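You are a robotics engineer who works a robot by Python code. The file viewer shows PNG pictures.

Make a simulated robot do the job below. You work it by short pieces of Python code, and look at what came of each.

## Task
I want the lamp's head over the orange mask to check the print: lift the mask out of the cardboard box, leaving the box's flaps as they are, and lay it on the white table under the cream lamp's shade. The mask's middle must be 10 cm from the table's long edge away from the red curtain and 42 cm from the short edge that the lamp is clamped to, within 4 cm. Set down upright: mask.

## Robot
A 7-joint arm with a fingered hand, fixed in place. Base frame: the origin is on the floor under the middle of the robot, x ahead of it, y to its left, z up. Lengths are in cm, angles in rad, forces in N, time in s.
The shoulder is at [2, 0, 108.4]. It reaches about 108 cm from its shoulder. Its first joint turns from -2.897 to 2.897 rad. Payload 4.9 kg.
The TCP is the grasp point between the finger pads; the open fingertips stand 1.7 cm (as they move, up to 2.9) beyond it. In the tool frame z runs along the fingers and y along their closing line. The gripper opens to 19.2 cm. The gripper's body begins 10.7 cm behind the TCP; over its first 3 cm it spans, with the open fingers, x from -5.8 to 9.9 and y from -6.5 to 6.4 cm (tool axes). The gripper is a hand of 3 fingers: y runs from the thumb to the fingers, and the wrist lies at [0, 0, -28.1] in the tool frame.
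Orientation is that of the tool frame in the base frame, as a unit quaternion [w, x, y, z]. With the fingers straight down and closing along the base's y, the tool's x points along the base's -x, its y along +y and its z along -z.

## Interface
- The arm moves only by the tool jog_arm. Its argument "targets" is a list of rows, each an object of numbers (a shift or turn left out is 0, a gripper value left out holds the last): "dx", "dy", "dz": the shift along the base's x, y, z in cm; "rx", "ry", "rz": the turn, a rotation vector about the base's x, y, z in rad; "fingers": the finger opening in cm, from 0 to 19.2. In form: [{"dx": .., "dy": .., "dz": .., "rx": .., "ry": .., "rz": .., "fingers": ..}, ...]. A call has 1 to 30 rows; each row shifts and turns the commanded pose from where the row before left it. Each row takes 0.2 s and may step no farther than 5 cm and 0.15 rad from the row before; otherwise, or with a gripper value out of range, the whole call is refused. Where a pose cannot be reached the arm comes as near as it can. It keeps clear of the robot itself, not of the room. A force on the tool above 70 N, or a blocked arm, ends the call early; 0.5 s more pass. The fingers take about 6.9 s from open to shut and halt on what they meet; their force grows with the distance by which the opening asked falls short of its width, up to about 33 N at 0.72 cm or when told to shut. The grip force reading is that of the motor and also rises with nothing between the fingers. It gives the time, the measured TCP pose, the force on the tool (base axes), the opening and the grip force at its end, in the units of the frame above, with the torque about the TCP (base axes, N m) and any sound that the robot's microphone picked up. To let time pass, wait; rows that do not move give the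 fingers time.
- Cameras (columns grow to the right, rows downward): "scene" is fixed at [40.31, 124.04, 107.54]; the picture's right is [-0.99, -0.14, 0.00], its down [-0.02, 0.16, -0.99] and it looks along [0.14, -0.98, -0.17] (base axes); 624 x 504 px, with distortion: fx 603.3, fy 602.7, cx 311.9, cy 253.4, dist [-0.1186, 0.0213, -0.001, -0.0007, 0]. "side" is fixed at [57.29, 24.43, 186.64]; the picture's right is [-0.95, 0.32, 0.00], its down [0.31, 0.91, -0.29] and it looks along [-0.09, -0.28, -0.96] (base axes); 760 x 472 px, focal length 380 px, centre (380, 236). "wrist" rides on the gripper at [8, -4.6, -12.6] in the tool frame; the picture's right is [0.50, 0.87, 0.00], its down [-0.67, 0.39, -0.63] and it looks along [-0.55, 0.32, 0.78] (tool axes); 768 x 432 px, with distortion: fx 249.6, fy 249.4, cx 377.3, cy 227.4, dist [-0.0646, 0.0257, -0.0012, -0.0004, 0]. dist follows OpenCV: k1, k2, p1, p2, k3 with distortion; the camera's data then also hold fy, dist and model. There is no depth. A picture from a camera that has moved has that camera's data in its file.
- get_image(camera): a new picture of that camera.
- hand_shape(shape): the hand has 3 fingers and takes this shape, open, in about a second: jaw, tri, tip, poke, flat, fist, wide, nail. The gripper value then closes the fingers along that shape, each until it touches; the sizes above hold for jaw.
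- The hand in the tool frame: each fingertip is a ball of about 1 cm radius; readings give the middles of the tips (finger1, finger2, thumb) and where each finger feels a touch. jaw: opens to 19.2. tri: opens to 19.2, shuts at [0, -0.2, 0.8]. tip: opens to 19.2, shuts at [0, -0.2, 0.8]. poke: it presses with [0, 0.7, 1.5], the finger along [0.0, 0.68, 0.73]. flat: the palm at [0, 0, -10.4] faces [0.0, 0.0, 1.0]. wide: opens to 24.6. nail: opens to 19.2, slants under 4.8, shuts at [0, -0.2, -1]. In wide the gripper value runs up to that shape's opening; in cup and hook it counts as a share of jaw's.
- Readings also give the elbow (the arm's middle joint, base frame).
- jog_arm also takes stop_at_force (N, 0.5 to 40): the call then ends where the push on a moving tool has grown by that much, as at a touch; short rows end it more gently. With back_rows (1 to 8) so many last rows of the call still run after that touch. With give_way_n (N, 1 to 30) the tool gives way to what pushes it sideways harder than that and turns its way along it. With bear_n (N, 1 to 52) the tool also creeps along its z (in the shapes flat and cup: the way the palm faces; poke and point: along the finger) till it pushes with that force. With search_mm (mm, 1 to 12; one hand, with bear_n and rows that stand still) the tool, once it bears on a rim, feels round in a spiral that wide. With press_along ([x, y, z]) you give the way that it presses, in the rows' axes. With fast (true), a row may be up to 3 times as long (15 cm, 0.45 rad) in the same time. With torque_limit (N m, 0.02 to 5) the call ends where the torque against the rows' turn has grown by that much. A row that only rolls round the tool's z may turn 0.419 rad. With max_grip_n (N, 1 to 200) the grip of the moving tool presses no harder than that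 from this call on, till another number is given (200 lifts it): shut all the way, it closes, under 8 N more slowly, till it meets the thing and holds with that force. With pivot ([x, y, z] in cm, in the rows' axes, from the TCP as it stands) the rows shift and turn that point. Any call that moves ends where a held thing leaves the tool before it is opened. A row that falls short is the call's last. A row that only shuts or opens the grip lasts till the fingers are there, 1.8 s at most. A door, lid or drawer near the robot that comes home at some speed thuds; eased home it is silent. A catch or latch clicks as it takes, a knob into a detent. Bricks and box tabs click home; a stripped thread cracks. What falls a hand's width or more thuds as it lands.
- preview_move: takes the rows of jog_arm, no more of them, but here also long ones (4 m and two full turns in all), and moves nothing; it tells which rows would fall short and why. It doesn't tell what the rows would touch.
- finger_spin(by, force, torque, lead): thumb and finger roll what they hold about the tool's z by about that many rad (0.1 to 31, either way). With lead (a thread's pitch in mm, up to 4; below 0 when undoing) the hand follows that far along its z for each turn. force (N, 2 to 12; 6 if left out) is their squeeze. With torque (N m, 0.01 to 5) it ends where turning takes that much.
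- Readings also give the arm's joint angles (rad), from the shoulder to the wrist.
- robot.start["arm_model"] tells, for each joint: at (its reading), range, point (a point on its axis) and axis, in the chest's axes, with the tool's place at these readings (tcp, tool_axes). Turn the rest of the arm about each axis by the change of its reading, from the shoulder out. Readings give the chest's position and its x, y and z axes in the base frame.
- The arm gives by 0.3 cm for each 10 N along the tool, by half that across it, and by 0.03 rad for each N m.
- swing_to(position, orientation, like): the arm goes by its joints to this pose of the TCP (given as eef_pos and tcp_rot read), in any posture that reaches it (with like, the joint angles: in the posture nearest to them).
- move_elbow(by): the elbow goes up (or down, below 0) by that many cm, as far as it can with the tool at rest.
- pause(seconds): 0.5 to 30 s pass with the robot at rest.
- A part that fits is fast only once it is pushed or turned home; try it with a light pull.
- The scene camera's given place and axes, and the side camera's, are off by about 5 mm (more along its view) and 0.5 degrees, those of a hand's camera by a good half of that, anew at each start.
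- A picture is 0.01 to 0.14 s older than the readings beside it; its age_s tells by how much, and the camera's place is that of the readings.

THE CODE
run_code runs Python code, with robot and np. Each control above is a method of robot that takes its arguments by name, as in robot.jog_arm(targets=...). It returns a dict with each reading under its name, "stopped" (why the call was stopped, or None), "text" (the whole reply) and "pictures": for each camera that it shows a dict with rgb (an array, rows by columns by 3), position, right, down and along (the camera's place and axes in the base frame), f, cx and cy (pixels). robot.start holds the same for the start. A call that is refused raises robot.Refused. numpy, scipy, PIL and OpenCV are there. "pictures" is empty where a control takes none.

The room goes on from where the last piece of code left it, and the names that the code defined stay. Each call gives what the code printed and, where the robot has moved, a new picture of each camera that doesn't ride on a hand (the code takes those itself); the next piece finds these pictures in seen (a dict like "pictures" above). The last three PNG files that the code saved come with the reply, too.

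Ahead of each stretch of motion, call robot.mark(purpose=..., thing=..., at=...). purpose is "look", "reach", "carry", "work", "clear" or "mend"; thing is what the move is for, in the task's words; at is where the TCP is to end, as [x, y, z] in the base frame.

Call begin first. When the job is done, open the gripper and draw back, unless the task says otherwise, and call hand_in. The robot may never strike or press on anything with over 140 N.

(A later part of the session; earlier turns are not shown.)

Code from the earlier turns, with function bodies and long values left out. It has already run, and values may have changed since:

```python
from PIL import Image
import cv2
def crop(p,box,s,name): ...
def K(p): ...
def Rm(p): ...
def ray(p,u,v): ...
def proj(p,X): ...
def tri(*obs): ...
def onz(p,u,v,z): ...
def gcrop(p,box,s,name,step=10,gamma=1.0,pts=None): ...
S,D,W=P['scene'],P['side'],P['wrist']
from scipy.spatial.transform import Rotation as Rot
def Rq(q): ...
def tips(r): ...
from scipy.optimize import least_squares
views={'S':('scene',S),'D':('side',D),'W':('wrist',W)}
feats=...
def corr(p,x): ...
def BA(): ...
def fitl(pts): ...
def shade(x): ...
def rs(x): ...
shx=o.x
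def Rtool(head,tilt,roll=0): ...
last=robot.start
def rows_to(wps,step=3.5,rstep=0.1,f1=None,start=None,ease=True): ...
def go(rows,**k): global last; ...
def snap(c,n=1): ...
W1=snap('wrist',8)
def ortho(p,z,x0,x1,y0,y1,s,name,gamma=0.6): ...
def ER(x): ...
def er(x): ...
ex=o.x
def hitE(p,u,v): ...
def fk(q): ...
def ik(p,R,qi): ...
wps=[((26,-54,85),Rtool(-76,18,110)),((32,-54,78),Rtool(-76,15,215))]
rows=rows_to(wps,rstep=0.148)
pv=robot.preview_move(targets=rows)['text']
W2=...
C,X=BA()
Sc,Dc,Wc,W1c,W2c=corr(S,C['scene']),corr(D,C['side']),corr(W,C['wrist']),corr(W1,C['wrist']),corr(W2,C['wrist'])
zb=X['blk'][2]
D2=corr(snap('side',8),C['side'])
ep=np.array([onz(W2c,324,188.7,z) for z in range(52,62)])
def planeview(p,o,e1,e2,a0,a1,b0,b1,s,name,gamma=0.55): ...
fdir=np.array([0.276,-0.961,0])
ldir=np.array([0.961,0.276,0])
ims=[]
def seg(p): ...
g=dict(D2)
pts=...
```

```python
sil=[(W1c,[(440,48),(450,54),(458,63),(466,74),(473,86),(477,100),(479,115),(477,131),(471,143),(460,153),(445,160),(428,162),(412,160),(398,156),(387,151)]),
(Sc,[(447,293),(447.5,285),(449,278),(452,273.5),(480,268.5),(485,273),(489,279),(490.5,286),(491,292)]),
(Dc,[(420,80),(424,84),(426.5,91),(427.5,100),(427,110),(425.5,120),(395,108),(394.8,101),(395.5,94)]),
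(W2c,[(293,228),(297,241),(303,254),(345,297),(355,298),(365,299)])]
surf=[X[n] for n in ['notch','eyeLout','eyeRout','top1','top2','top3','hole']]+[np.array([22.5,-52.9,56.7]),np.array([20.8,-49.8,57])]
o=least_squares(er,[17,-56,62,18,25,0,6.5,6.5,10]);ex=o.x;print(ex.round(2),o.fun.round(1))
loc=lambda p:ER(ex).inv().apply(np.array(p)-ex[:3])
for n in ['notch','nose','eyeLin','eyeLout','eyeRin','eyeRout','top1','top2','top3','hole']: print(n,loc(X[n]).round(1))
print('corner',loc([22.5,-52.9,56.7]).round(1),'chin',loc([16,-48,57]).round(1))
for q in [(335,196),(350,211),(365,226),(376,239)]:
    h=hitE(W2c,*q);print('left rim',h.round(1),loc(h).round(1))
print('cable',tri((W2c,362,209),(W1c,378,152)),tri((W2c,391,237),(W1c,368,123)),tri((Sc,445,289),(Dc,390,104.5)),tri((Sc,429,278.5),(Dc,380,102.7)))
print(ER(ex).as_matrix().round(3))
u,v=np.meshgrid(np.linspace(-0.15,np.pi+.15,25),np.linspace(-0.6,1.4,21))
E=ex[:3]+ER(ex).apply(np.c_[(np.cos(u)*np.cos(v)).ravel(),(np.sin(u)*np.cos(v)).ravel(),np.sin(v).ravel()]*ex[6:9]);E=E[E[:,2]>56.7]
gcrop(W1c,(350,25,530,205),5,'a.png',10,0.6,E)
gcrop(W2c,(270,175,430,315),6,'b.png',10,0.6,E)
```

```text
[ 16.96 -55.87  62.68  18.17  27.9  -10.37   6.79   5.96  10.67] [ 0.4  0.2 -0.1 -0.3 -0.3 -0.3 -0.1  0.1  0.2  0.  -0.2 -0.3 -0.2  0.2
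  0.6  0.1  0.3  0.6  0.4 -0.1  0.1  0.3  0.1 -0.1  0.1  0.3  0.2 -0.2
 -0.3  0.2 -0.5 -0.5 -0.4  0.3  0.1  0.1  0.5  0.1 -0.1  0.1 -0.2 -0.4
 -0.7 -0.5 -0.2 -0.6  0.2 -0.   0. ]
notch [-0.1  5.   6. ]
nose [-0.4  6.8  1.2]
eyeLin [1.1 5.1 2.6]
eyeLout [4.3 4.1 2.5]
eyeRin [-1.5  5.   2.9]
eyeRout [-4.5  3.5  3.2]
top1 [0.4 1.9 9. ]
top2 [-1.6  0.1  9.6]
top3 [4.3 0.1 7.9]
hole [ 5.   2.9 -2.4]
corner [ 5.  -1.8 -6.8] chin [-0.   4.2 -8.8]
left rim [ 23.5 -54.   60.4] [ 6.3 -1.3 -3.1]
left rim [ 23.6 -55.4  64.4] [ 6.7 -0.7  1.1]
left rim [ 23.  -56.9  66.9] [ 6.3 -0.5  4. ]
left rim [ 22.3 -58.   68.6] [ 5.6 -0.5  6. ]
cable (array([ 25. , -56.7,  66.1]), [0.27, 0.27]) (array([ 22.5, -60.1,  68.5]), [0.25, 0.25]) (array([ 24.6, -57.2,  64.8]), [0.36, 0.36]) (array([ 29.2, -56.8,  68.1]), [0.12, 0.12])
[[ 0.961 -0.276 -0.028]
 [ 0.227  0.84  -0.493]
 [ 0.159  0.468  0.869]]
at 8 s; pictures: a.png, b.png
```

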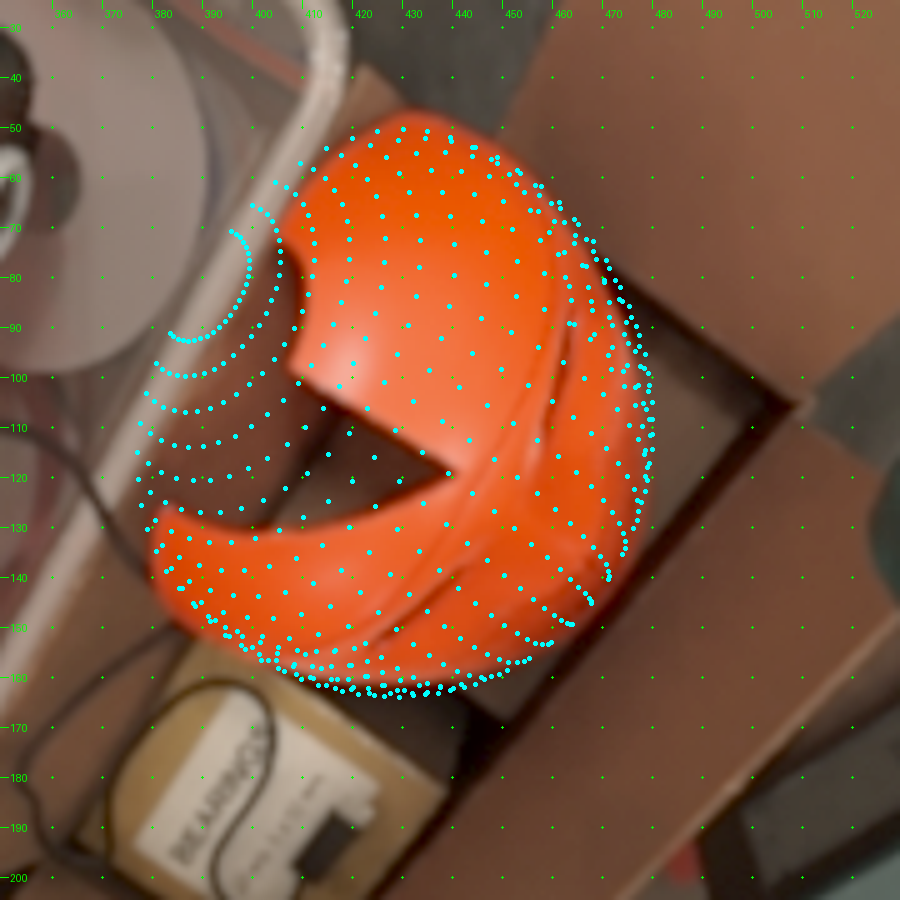

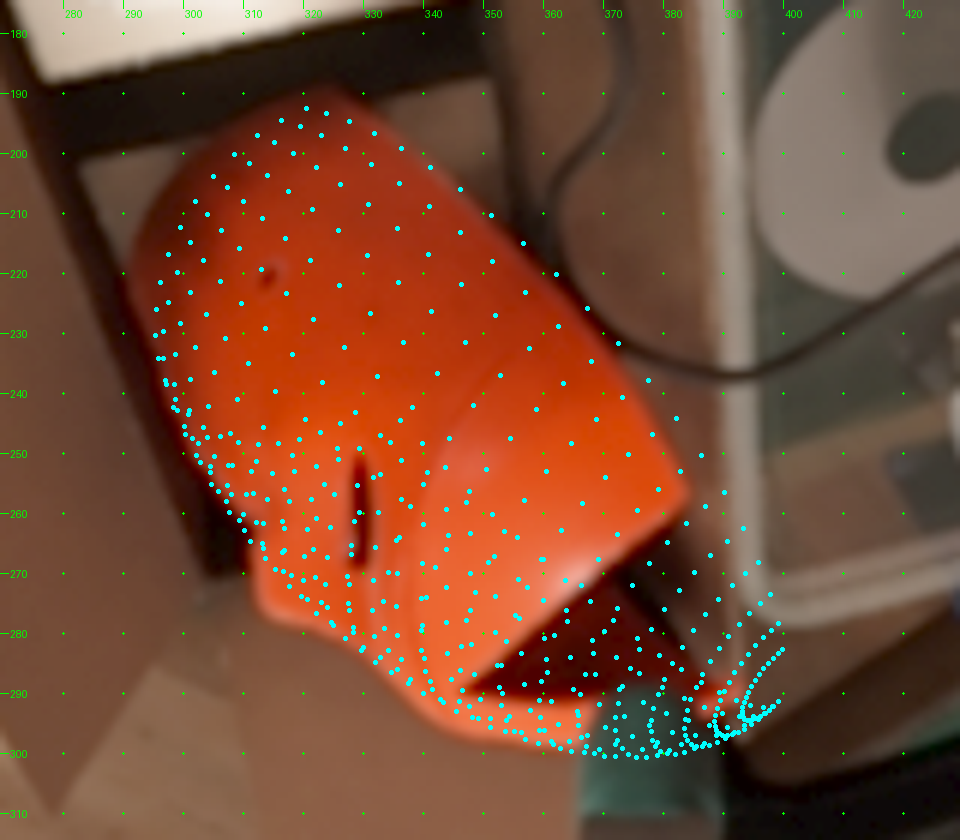

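```python
o=least_squares(rs,shx);shx=o.x;rim,ax=shade(shx);print(shx.round(2),rim[rim[:,2].argmin()].round(1))
prof=[]
for q in [(240,190),(246,186),(251,178),(253.5,167),(257,155),(266,146),(276,138)]:
    o_,d_=ray(Sc,*q);n=np.cross(d_,ax);n/=np.linalg.norm(n);t=np.linalg.solve(np.c_[d_,ax,n],shx[:3]-o_);prof.append((t[1],abs(t[2])))
prof=np.array(prof);print(prof.round(1))
uu=np.cross(ax,[0,0,1]);uu/=np.linalg.norm(uu);vv=np.cross(ax,uu);th=np.linspace(0,2*np.pi,72)
SH=np.vstack([shx[:3]-t*ax+np.interp(t,*prof.T)*(np.outer(np.cos(th),uu)+np.outer(np.sin(th),vv)) for t in np.arange(0,15,0.5)])
la=tri((Sc,366,95),(Dc,321,36))[0];lb=onz(Dc,290,250,110);print('lamp arm',la,lb)
SH=np.vstack([SH]+[np.linspace(la,lb,50)+[dx,0,dz] for dx in(-1,1) for dz in (-3.5,1.5)])
def grasp(pr,pl,theta,zt=1.2):
    pr,pl=np.array(pr),np.array(pl);a=pl-pr;w=np.linalg.norm(a);a/=w
    f=np.cross(a,[0,0,1]);f/=np.linalg.norm(f);up=np.cross(f,a);t=np.radians(theta)
    z=f*np.sin(t)-up*np.cos(t);u=f*np.cos(t)+up*np.sin(t);r=w/2/0.866
    R=Rot.from_matrix(np.c_[-a,-u,z])*Rot.from_rotvec([0,0,np.radians(240)])
    return (pr+pl)/2+u*r/2-z*zt,R,r
def hand(p,R,rs_):
    B=[]
    for ang,r in zip((30,150,270),rs_):
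        e=np.array([np.cos(np.radians(ang)),np.sin(np.radians(ang)),0]);Z=np.array([0,0,1.])
        k=[(4.9*e-11.5*Z,1.7),((8.4-(10.6-r)*0.35)*e-5.3*Z,1.4),((r-0.6)*e-1.3*Z,1.2),(r*e+1.0*Z,1.05)]
        for (a,ra),(b,rb) in zip(k[:-1],k[1:]):
            for s in np.linspace(0,1,6): B.append([*(a+s*(b-a)),ra+s*(rb-ra)])
    for ang in range(30,390,60): B.append([4.7*np.cos(np.radians(ang)),4.7*np.sin(np.radians(ang)),-12.3,1.9])
    for z,r in [(-15,4.8),(-19,3.2),(-24,4),(-28,5)]: B.append([0,0,z,r])
    B.append([8.3,-4.8,-13.8,2.3]);B=np.array(B)
    return p+R.apply(B[:,:3]),B[:,3]
def clear(H,pts):
    d=np.linalg.norm(H[0][:,None]-pts[None],axis=2).min(1)-H[1];return round(d.min(),1),int(d.argmin())
def quad(a,b,c): 
    s,t=np.meshgrid(np.linspace(0,1,50),np.linspace(0,1,25));return a+np.outer(s.ravel(),b-a)+np.outer(t.ravel(),c-a)
FR=quad(X['flapRa'],X['flapRb'],X['boxFR']);FF=quad(X['flapFR'],X['flapFL'],X['boxFR'])
for z in (64,66): print(z,[onz(W1c,*q,z)[:2].round(1) for q in [(440,48),(450,54),(458,63),(466,74),(387,151),(398,156),(412,160),(428,162)]])
pr,pl=[9.55,-58.7,66.2],[24.3,-53.7,64.4]
mid=np.array([17.0,-55.2,57.0])
for theta in (56,62):
    pg,Rg,rg=grasp(pr,pl,theta);H=hand(pg,Rg,[rg+0.9]*3)
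    print(theta,pg.round(1),rg,'flaps',clear(H,FR),clear(H,FF))
    for off in (0,1.5):
        out=[]
        for yaw in range(20,131,15):
            Ry=Rot.from_euler('z',yaw,degrees=True);c=np.array([70.3-off*.7,6.7+off*.7,74.1])
            H=hand(c+Ry.apply(pg-mid),Ry*Rg,[rg+0.9]*3);out.append((yaw,clear(H,SH)))
        print(off,out)
    rows=rows_to([(pg+[1,-1,12],Rot.from_rotvec(-0.25*ldir*-1)*Rg),(pg+[0,0,5],Rg),(pg,Rg),(pg+[0,0,13],Rg)])
    print(len(rows),robot.preview_move(targets=rows)['text'])
```

```text
[ 75.53   5.74 103.61   0.25  -0.67   6.75] [71.4  4.7 98.3]
[[-0.1  6.5]
 [ 1.4  6.6]
 [ 3.2  6. ]
 [ 5.   4.6]
 [ 7.1  3.1]
 [ 9.6  2.9]
 [12.2  2.9]]
lamp arm [ 48.4 -40.4 121.2] [ 68.43209641  -0.45191508 110.        ]
64 [array([ 11.1, -61. ]), array([ 10.6, -59.6]), array([ 10.5, -58.2]), array([ 10.5, -56.6]), array([ 24.7, -56.3]), array([ 23.9, -54.6]), array([ 22.6, -52.8]), array([ 21. , -51.1])]
66 [array([ 11.1, -60.6]), array([ 10.7, -59.4]), array([ 10.6, -58. ]), array([ 10.6, -56.5]), array([ 24. , -56.2]), array([ 23.2, -54.7]), array([ 22. , -52.9]), array([ 20.5, -51.3])]
56 [ 17.9 -57.5  69.7] 9.052014900182547 flaps (np.float64(0.6), 35) (np.float64(4.1), 57)
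0 [(20, (np.float64(0.7), 3)), (35, (np.float64(0.7), 3)), (50, (np.float64(0.8), 3)), (65, (np.float64(0.9), 4)), (80, (np.float64(1.0), 4)), (95, (np.float64(1.1), 4)), (110, (np.float64(1.2), 4)), (125, (np.float64(1.4), 4))]
1.5 [(20, (np.float64(0.9), 4)), (35, (np.float64(1.0), 4)), (50, (np.float64(1.2), 4)), (65, (np.float64(1.4), 4)), (80, (np.float64(1.6), 4)), (95, (np.float64(1.8), 4)), (110, (np.float64(2.1), 4)), (125, (np.float64(2.3), 3))]
15 would fall short: row 6, 7, 8, 9, 10 (row 6: joint 3 at its end (1 is at the shoulder); short by 0.5 cm and 0.017 rad; another posture of the arm reaches the last pose)
fingertips at the last pose, as now bent (base frame): [[20.8, -63.4, 91.0], [8.0, -58.4, 79.1], [25.2, -52.5, 76.9]]
62 [ 17.8 -57.   69.8] 9.052014900182547 flaps (np.float64(0.6), 35) (np.float64(2.8), 57)
0 [(20, (np.float64(0.8), 5)), (35, (np.float64(0.9), 5)), (50, (np.float64(1.0), 5)), (65, (np.float64(1.0), 5)), (80, (np.float64(1.1), 5)), (95, (np.float64(1.2), 5)), (110, (np.float64(1.3), 5)), (125, (np.float64(1.5), 5))]
1.5 [(20, (np.float64(1.0), 5)), (35, (np.float64(1.1), 5)), (50, (np.float64(1.3), 5)), (65, (np.float64(1.5), 5)), (80, (np.float64(1.7), 5)), (95, (np.float64(1.9), 5)), (110, (np.float64(2.2), 5)), (125, (np.float64(2.4), 5))]
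16 would fall short: row 6, 7, 8, 9, 10, 11 (row 6: joint 3 at its end (1 is at the shoulder); short by 0.9 cm and 0.035 rad; another posture of the arm reaches the last pose)
fingertips at the last pose, as now bent (base frame): [[20.4, -62.0, 91.7], [8.0, -58.4, 79.0], [25.2, -52.5, 76.8]]
at 8 s; pictures: scene, side
```

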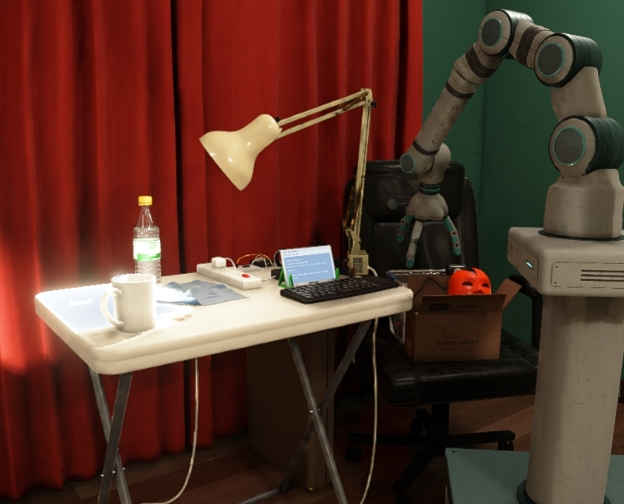

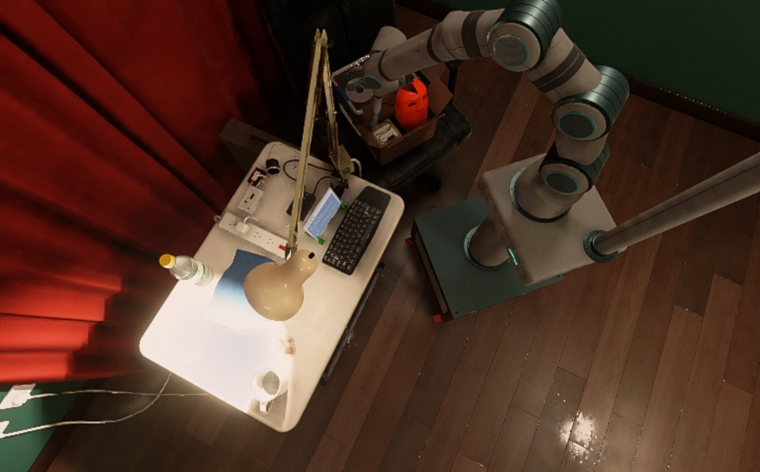

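```python
pr,pl=[9.6,-58.6,66.2],[24.3,-53.8,64.6]
pg,Rg,rg=grasp(pr,pl,58);print(pg,rg)
ppre=pg+[0,0,8]
qn=np.array(last['joint angles'])
qp,e=ik(ppre,Rg,np.array([1.15,0.3,0.6,2.0,0.1,-0.8,1.0]));print(qp.round(2),e)
wps=[]
for s in np.linspace(0,1,9)[1:]:
    a,b,_,_=fk(qn+s*(qp-qn));wps.append((a+[0,0,2.5*np.sin(np.pi*s)],b))
wps[-1]=(ppre,Rg)
for a,b in wps:
    H=hand(a,b,[10.6]*3);print(a.round(1),clear(H,E),clear(H,FF))
rows=rows_to(wps,step=3,rstep=0.09,f1=17.8)
rows2=rows_to([(pg,Rg),(pg+[0,0,13],Rg)],start=(ppre,Rg))
print(len(rows),robot.preview_move(targets=rows+rows2)['text'])
```

```text
[ 17.80690948 -57.35150412  69.81834351] 8.97597125624035
[ 1.1   0.35  0.59  1.97  0.26 -0.78  0.85] 3.7945455068915686e-05
[ 32.  -54.2  77.4] (np.float64(3.5), 35) (np.float64(9.2), 53)
[ 31.6 -54.7  77.2] (np.float64(2.5), 35) (np.float64(9.4), 53)
[ 30.7 -55.3  77.2] (np.float64(1.5), 35) (np.float64(9.7), 53)
[ 29.3 -56.   77.2] (np.float64(0.5), 35) (np.float64(10.1), 53)
[ 27.3 -56.7  77.3] (np.float64(-0.3), 35) (np.float64(10.6), 52)
[ 24.6 -57.2  77.3] (np.float64(-0.0), 35) (np.float64(10.8), 47)
[ 21.4 -57.4  77.5] (np.float64(1.7), 35) (np.float64(10.6), 46)
[ 17.8 -57.4  77.8] (np.float64(4.5), 53) (np.float64(10.1), 44)
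11 every row is in reach
fingertips at the last pose, as now bent (base frame): [[20.5, -63.0, 91.3], [8.0, -58.3, 79.0], [25.3, -52.6, 77.0]]
at 8 s; pictures: scene, side
```

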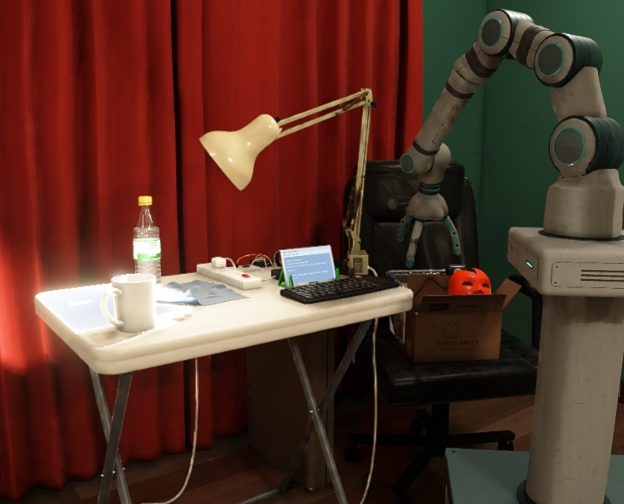

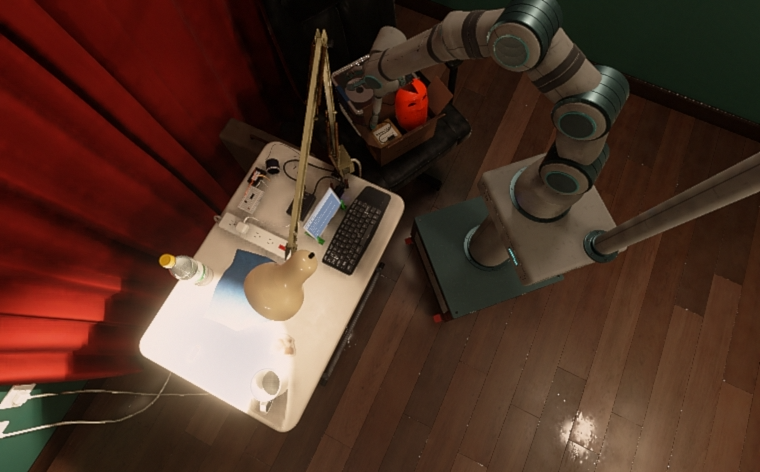

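```python
ppre=pg+[0,0,6]
pm=pg+[0,0,11]
qp,e=ik(pm,Rg,qp)
wps=[]
for s in np.linspace(0,1,9)[1:-1]:
    a,b,_,_=fk(qn+s*(qp-qn));wps.append((a+[0,0,4*np.sin(np.pi*s)],b))
wps+=[(pg+[0.5,0,9],Rg),(ppre,Rg)]
for a,b in wps:
    H=hand(a,b,[10.6]*3);print(a.round(1),clear(H,E),clear(H,FF))
rows=rows_to(wps,step=3,rstep=0.09,f1=17.8)
def longrows(ws,start):
    out=[];p,R=start
    for a,b in ws:
        out.append(dict(zip(['dx','dy','dz','rx','ry','rz'],map(float,np.r_[np.array(a)-p,(b*R.inv()).as_rotvec()]))));p,R=np.array(a),b
    return out
Rz=lambda d:Rot.from_euler('z',d,degrees=True)
for yaw in (70,90,105):
    pe=np.array([69.4,7.6,74.1])+Rz(yaw).apply(pg-mid)
    ws=[(pg,Rg),(pg+[0,0,13],Rg),((22,-58,92),Rz(3)*Rg),((33,-46,97),Rz(15)*Rg),((40,-25,97),Rz(35)*Rg),((50,0,95),Rz(65)*Rg),(pe+[-12,0,2],Rz(yaw)*Rg),(pe,Rz(yaw)*Rg)]
    print(len(rows),robot.preview_move(targets=rows+longrows(ws,(ppre,Rg)))['text'])
```

```text
[ 31.9 -54.2  78.4] (np.float64(4.4), 35) (np.float64(9.9), 53)
[ 31.5 -54.7  79.2] (np.float64(4.3), 35) (np.float64(10.8), 53)
[ 30.7 -55.3  80. ] (np.float64(4.0), 35) (np.float64(11.6), 53)
[ 29.2 -55.9  80.5] (np.float64(3.6), 35) (np.float64(12.3), 53)
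[ 27.2 -56.6  80.8] (np.float64(3.3), 35) (np.float64(12.8), 53)
[ 24.6 -57.1  80.9] (np.float64(3.4), 35) (np.float64(13.0), 53)
[ 21.4 -57.4  80.8] (np.float64(4.5), 35) (np.float64(12.9), 49)
[ 18.3 -57.4  78.8] (np.float64(5.1), 35) (np.float64(10.9), 45)
[ 17.8 -57.4  75.8] (np.float64(3.4), 53) (np.float64(8.7), 41)
12 every row is in reach
fingertips at the last pose, as now bent (base frame): [[77.9, 8.3, 95.4], [69.2, -1.9, 83.1], [69.8, 16.4, 81.1]]
12 every row is in reach
fingertips at the last pose, as now bent (base frame): [[77.2, 11.2, 95.4], [72.5, -1.3, 83.1], [66.8, 16.0, 81.1]]
12 every row is in reach
fingertips at the last pose, as now bent (base frame): [[76.0, 13.1, 95.4], [74.7, -0.2, 83.1], [64.7, 15.0, 81.1]]
at 8 s; pictures: scene, side
```

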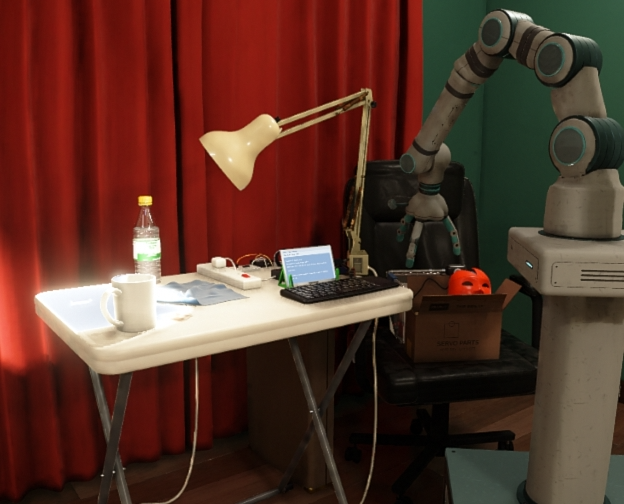

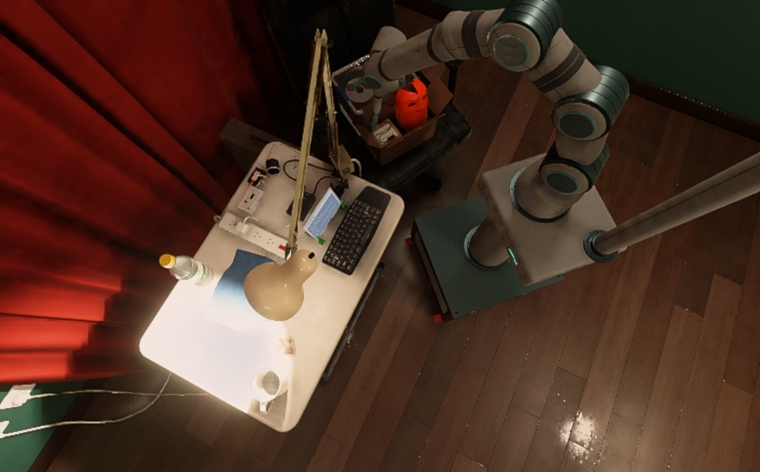

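```python
robot.mark(purpose='reach',thing='orange mask',at=[float(x) for x in pg.round(1)])
go(rows);r3=last
W3=snap('wrist',6);W3c=corr(W3,C['wrist']);print(W3c['position'],tips(last).round(1))
S3=corr(snap('scene',4),C['scene'])
pts=np.array([X[n] for n in ['notch','nose','eyeLin','eyeLout','eyeRin','eyeRout','top1','top2','top3','hole','flapRb','flapRa','boxFR']]+list(tips(last)))
gcrop(W3c,(0,0,768,432),2,'a.png',40,0.7,pts)
gcrop(S3,(420,190,530,320),8,'b.png',10,0.7,tips(last))
```

```text
time: 11.3
eef_pos: [17.6, -57.35, 75.96]
tcp_rot: [0.405, 0.825, -0.289, 0.269]
ft_force: [0.7, -0.5, 1.7]
ft_torque: [0.01, 0.0, -0.02]
gripper_width: 17.77
finger_force: 0.1
shape: jaw
fingertips: [[8.46, 4.94, 0.78], [-8.47, 4.95, 0.75], [0.08, -9.9, 0.76]]
joint angles: [1.105, 0.251, 0.827, 1.812, 0.265, -0.77, 0.848]
elbow: [12.1, -19.97, 130.93]
joints allow a turn about the tool's z of: [2.094, -3.84]
chest position: [-0.06, 0.07, 108.46]
chest axes: [[1.0, 0.0002, 0.0], [-0.0002, 1.0, 0.0], [0.0, 0.0, 1.0]]
[ 24.25655928 -46.0972296   85.97328626] [[ 20.2 -62.7  83.8]
 [  8.5 -58.3  72.4]
 [ 24.7 -53.   70.5]]
at 11 s; pictures: scene, side, a.png, b.png
```

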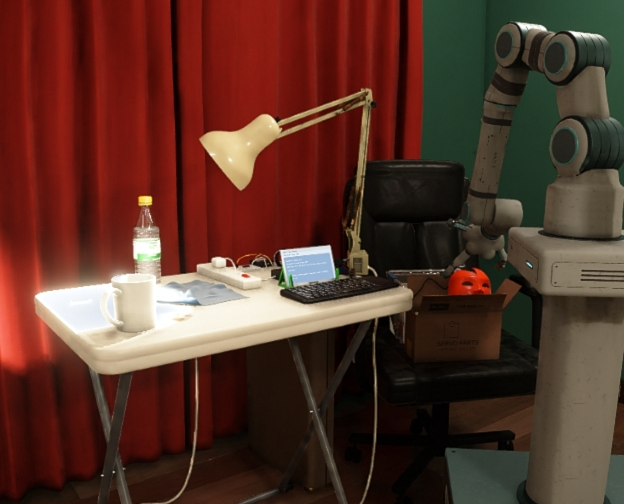

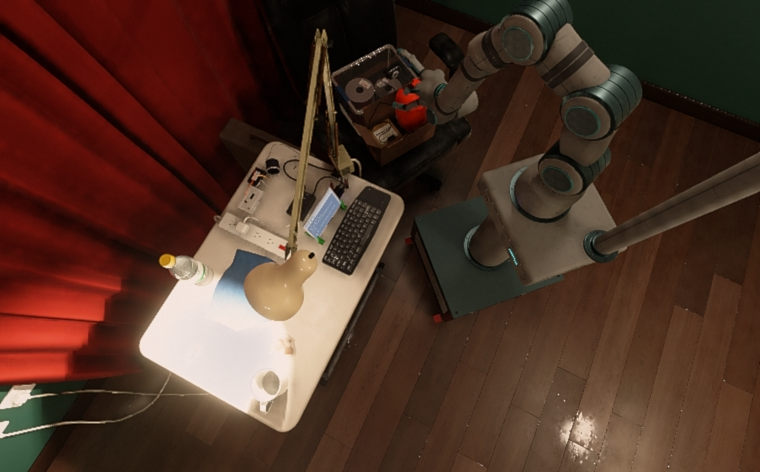

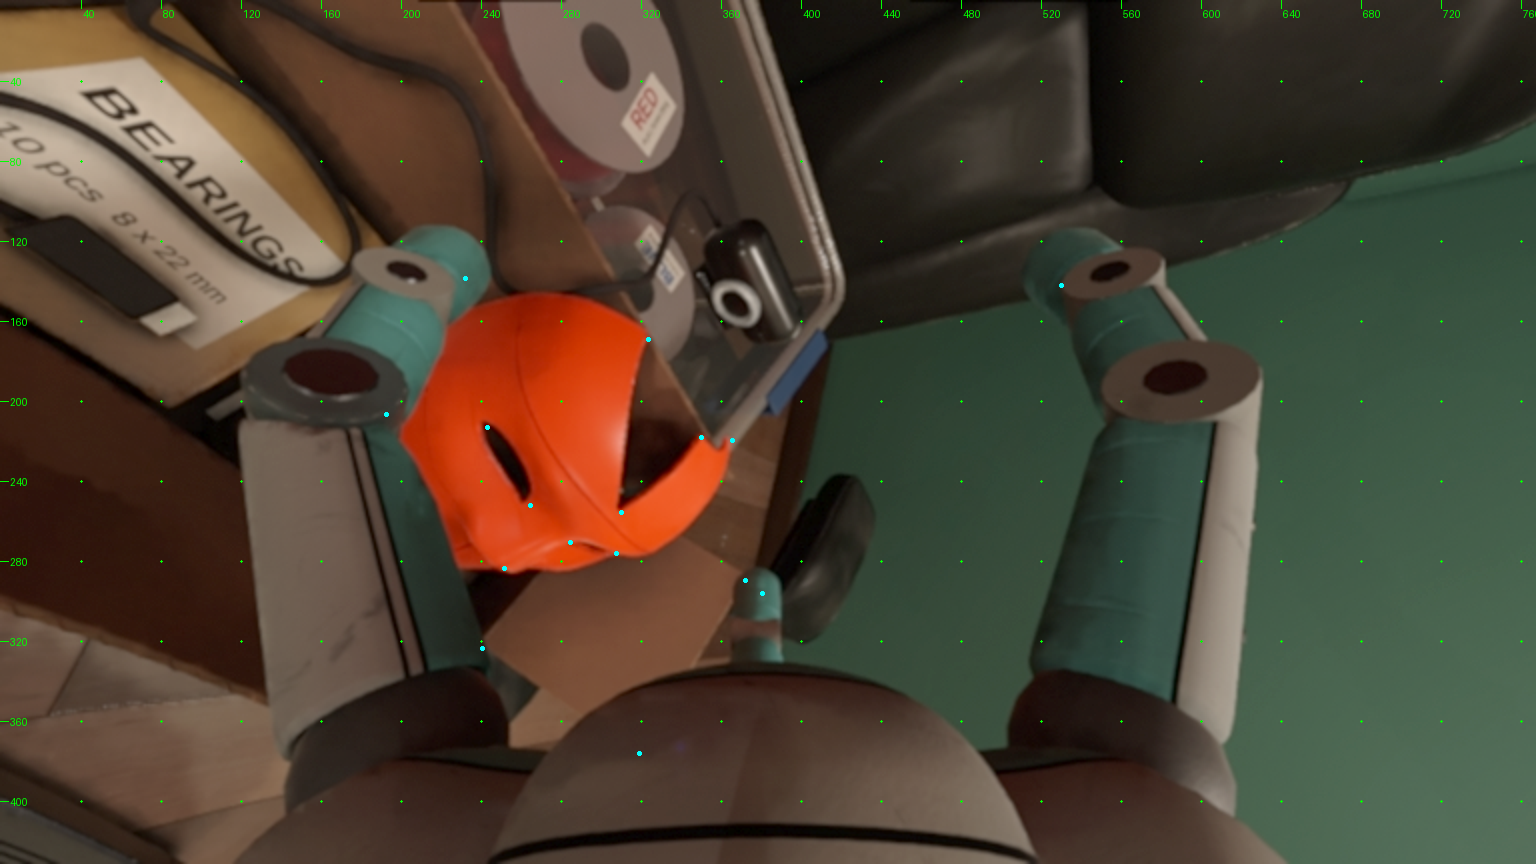

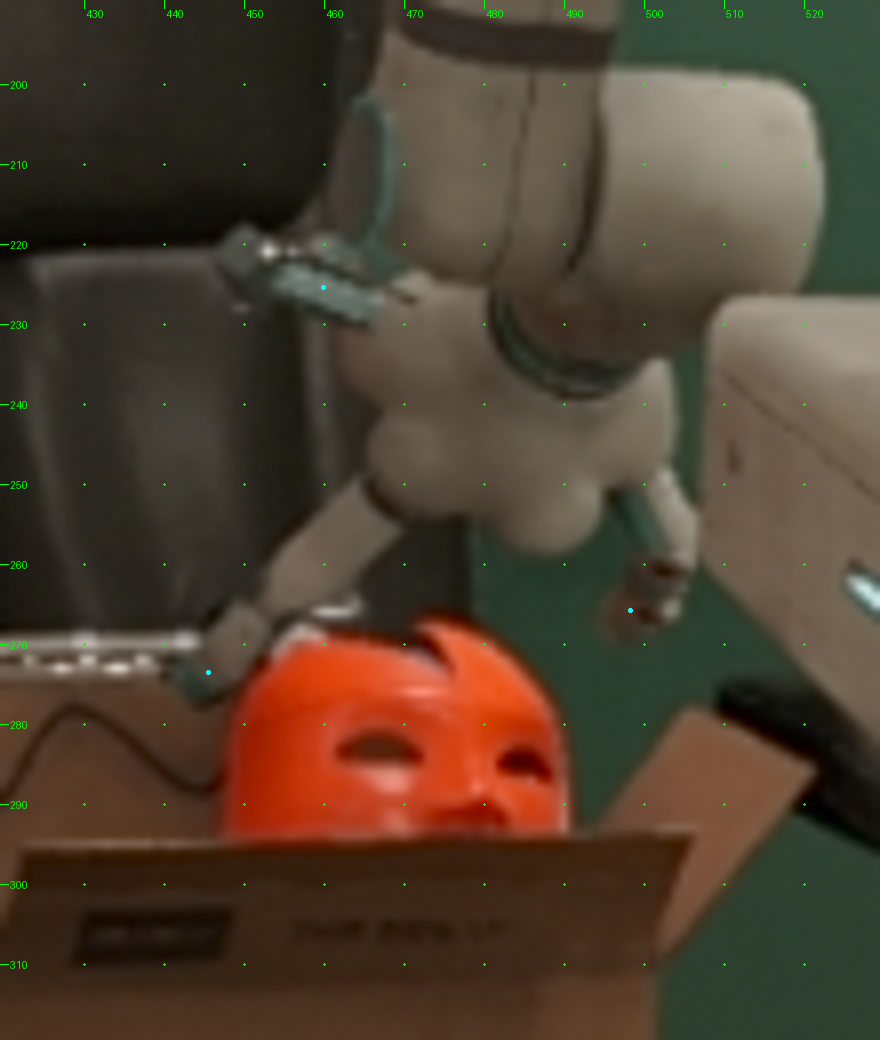

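```python
rows=[dict(dx=0.25,dy=-0.2,dz=-2.5),dict(dy=-0.2,dz=-2.3),dict(dz=-1.3)]
go(rows,stop_at_force=4);r4=last
W4=snap('wrist',6);W4c=corr(W4,C['wrist']);print(W4c['position'],tips(last).round(1))
S4=corr(snap('scene',4),C['scene'])
MN=['notch','nose','eyeLin','eyeLout','eyeRin','eyeRout','top1','top2','top3','hole']
pts=np.array([X[n] for n in MN]+list(tips(last)))
gcrop(W4c,(150,60,590,360),3,'a.png',20,0.7,pts)
gcrop(S4,(420,210,530,320),8,'b.png',10,0.6,tips(last))
```

```text
time: 14.1
eef_pos: [18.01, -57.76, 69.66]
tcp_rot: [0.405, 0.825, -0.289, 0.269]
ft_force: [-0.6, 0.1, 0.4]
ft_torque: [0.0, -0.01, 0.02]
gripper_width: 17.77
finger_force: 0.0
shape: jaw
fingertips: [[8.46, 4.94, 0.78], [-8.47, 4.95, 0.75], [0.08, -9.9, 0.76]]
joint angles: [1.105, 0.429, 0.88, 1.663, 0.246, -0.848, 0.876]
elbow: [13.57, -23.15, 125.86]
joints allow a turn about the tool's z of: [2.094, -3.84]
chest position: [-0.06, 0.07, 108.46]
chest axes: [[1.0, 0.0002, 0.0], [-0.0002, 1.0, 0.0], [0.0, 0.0, 1.0]]
[ 24.43704663 -46.73751064  79.88306064] [[ 20.6 -63.1  77.5]
 [  8.9 -58.7  66.1]
 [ 25.1 -53.4  64.2]]
at 14 s; pictures: scene, side, a.png, b.png
```

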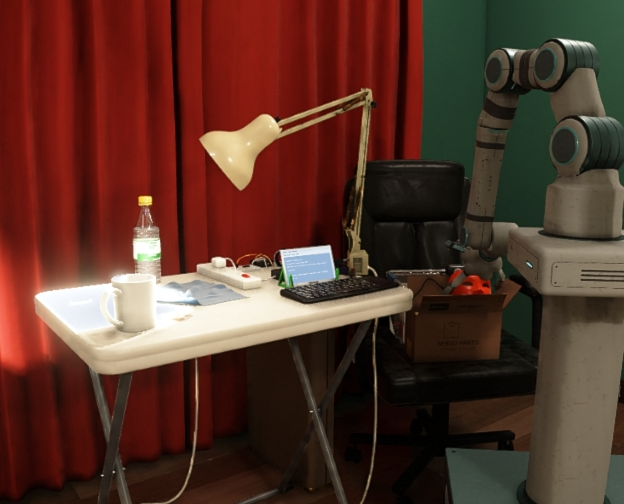

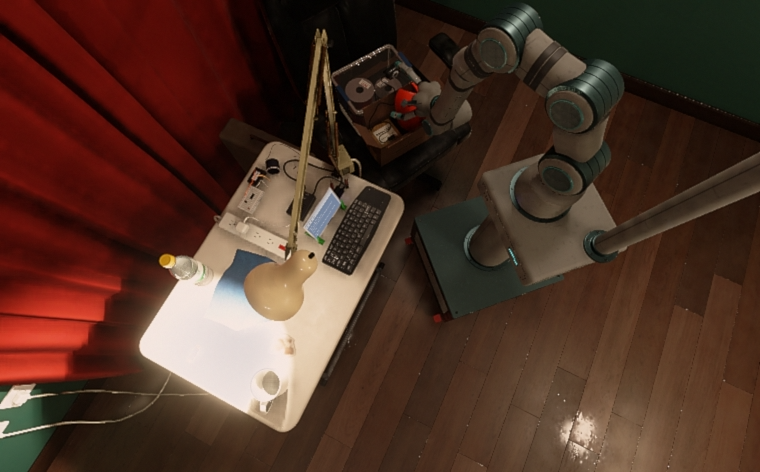

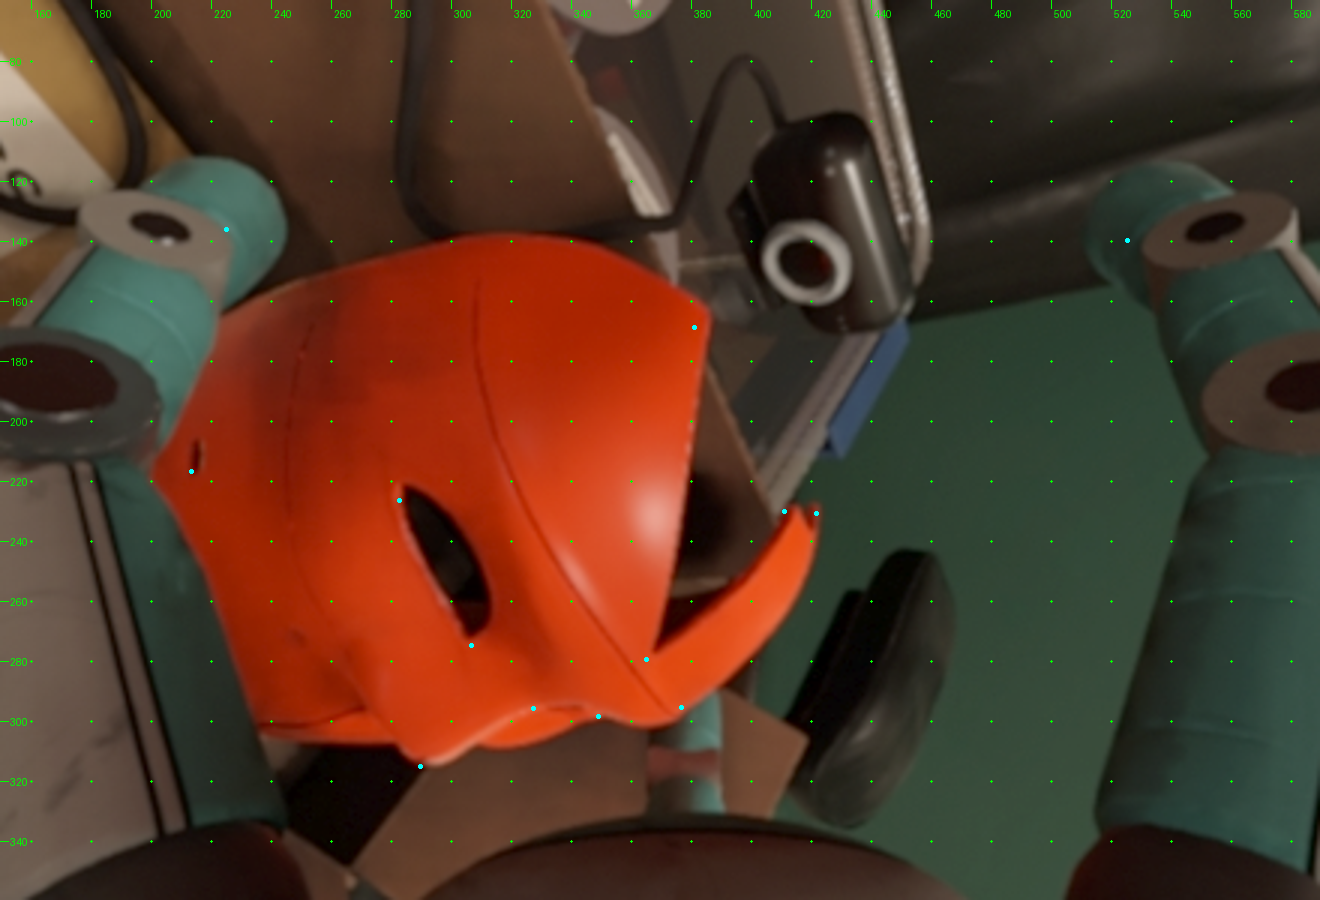

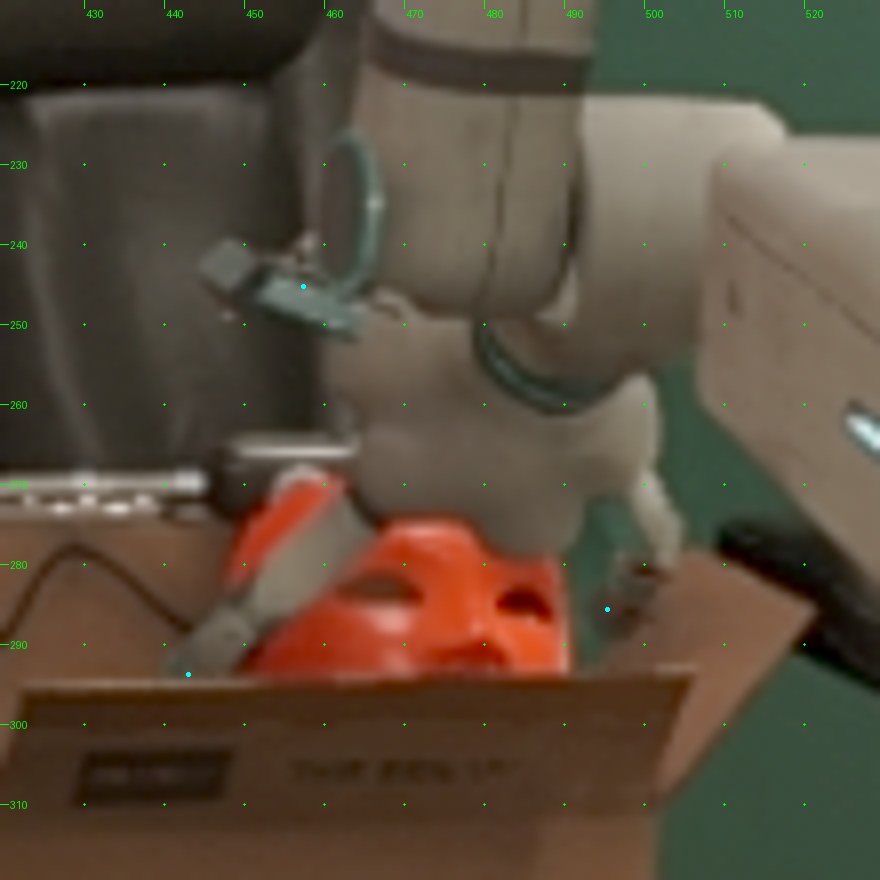

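```python
go([dict(fingers=14.8),dict(),dict()],max_grip_n=12);r5=last
W5=snap('wrist',4);W5c=corr(W5,C['wrist']);print(tips(last).round(1))
S5=corr(snap('scene',4),C['scene'])
pts=np.array([X[n] for n in MN]+list(tips(last)))
gcrop(W5c,(150,60,590,360),3,'a.png',20,0.7,pts)
gcrop(S5,(420,210,530,320),8,'b.png',10,0.6,tips(last))
```

```text
time: 16.0
eef_pos: [18.02, -57.76, 69.67]
tcp_rot: [0.404, 0.825, -0.289, 0.269]
ft_force: [-0.3, -0.1, 1.0]
mean force: [-0.05, -0.26, 0.1]
ft_torque: [0.0, -0.04, 0.0]
gripper_width: 13.81
finger_force: 1.0
shape: jaw
fingertips: [[6.37, 3.69, 0.84], [-7.14, 4.25, 0.6], [0.02, -8.62, 0.65]]
touch: [-, [-6.64, 3.63, 0.82], [-0.56, -8.04, 0.85]]
joint angles: [1.105, 0.428, 0.88, 1.665, 0.244, -0.848, 0.876]
elbow: [13.57, -23.15, 125.86]
joints allow a turn about the tool's z of: [2.094, -3.84]
chest position: [-0.06, 0.07, 108.46]
chest axes: [[1.0, 0.0002, 0.0], [-0.0002, 1.0, 0.0], [0.0, 0.0, 1.0]]
[[ 20.  -62.   75.4]
 [ 10.3 -58.6  66.7]
 [ 24.2 -53.9  64.9]]
at 16 s; pictures: scene, side, a.png, b.png
```

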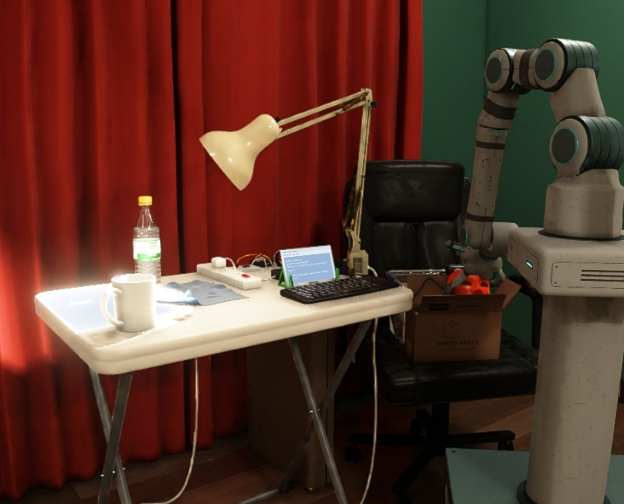

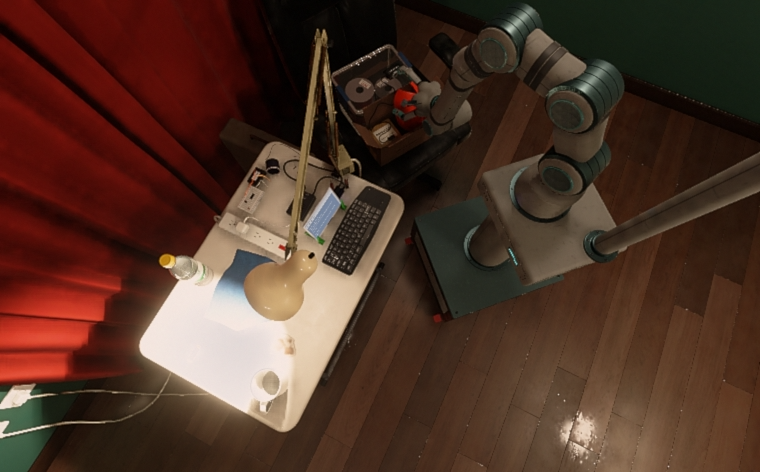

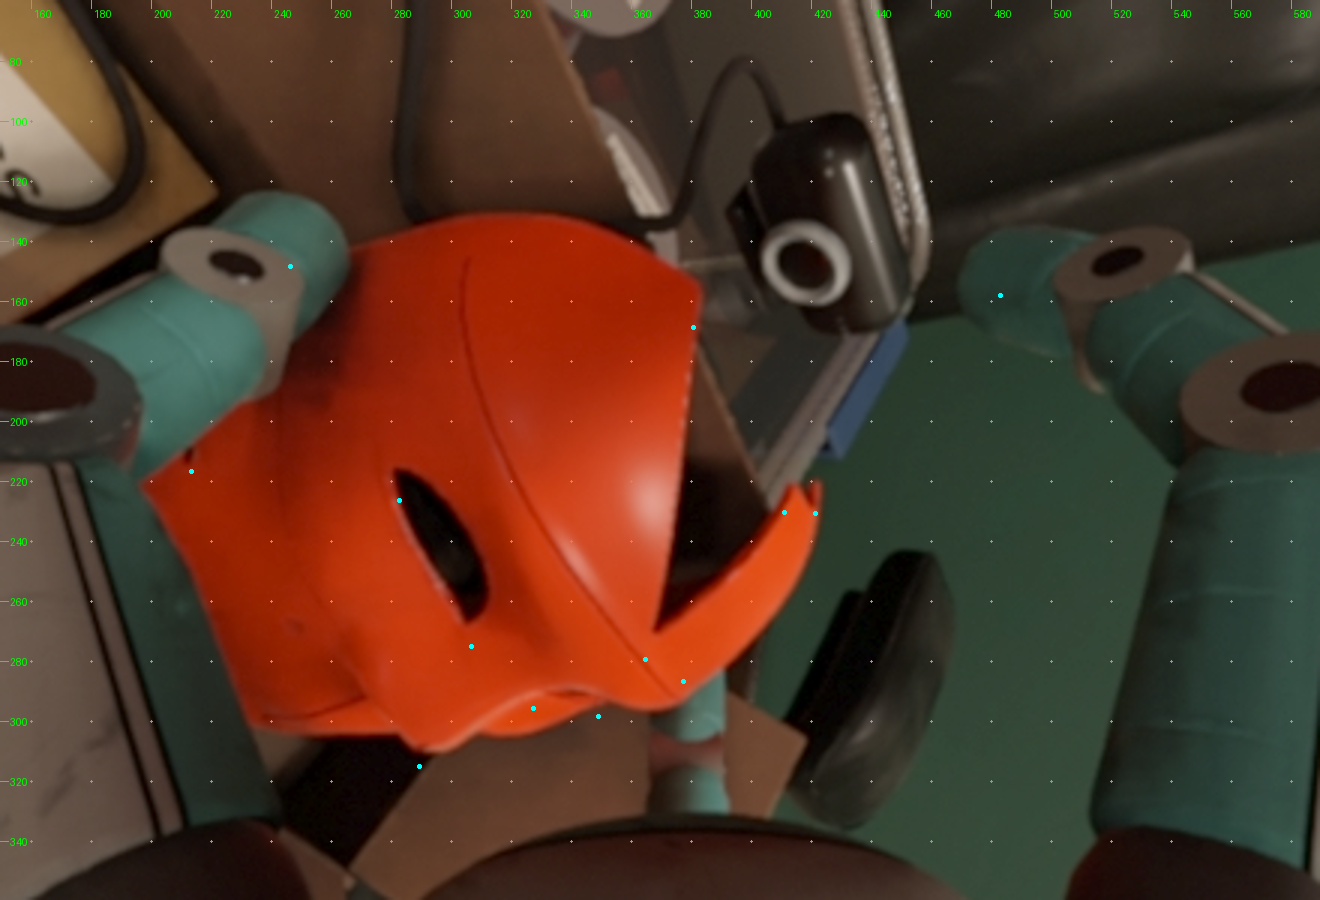

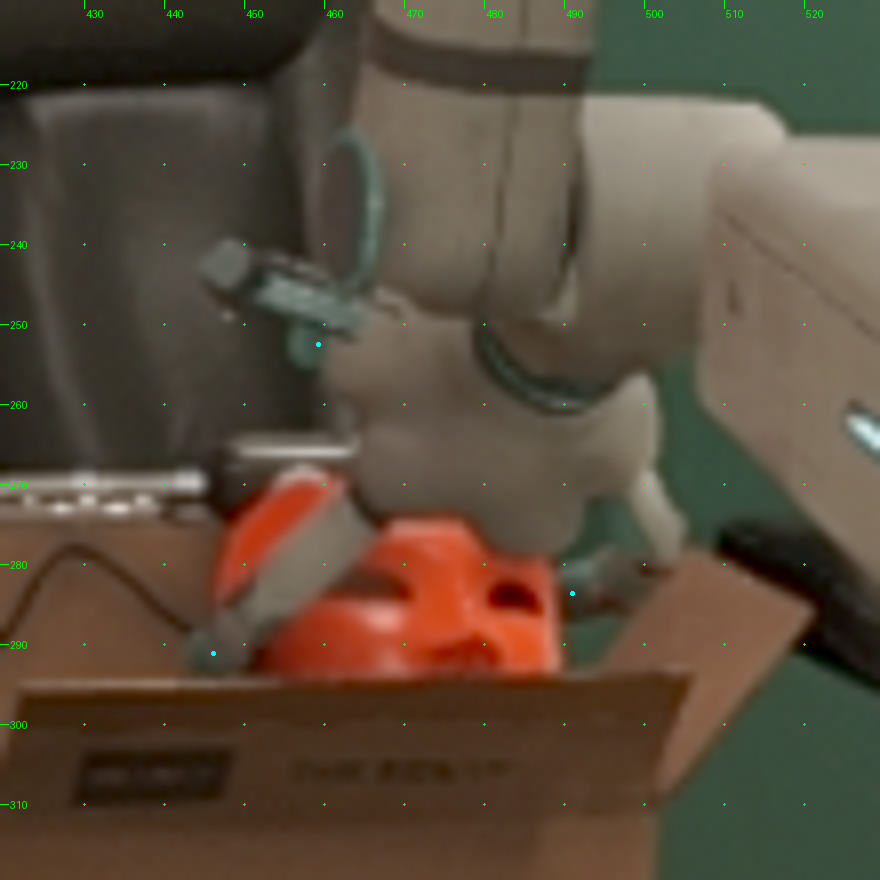

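```python
def look(tag='',box=(150,60,590,360),sbox=(420,210,530,320),ss=8):
    w=corr(snap('wrist',3),C['wrist']);s=corr(snap('scene',3),C['scene']);print(tips(last).round(1))
    gcrop(w,box,3,'a.png',20,0.7,np.array(last['eef_pos'])+Rq(last['tcp_rot']).apply(MT))
    gcrop(s,sbox,ss,'b.png',10,0.6,tips(last));return w,s
MT=Rq(r4['tcp_rot']).inv().apply(np.array([X[n] for n in MN])-r4['eef_pos'])
go([dict(fingers=12.8),dict(),dict()],max_grip_n=12);r6=last
W6,S6=look()
```

```text
time: 17.3
eef_pos: [18.02, -57.76, 69.68]
tcp_rot: [0.405, 0.825, -0.29, 0.269]
ft_force: [-0.1, 0.6, 0.8]
mean force: [-0.19, 0.04, 0.01]
ft_torque: [0.0, -0.02, -0.02]
gripper_width: 12.93
finger_force: 3.3
shape: jaw
fingertips: [[5.6, 3.18, 0.8], [-6.95, 4.31, 0.63], [0.08, -8.43, 0.69]]
touch: [-, [-6.38, 3.69, 0.75], [-0.3, -7.92, 0.95]]
joint angles: [1.105, 0.428, 0.88, 1.663, 0.244, -0.848, 0.876]
elbow: [13.57, -23.15, 125.86]
joints allow a turn about the tool's z of: [2.094, -3.84]
chest position: [-0.06, 0.07, 108.46]
chest axes: [[1.0, 0.0002, 0.0], [-0.0002, 1.0, 0.0], [0.0, 0.0, 1.0]]
[[ 19.8 -61.5  74.7]
 [ 10.4 -58.6  66.8]
 [ 24.1 -54.1  65.1]]
at 17 s; pictures: scene, side, a.png, b.png
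```

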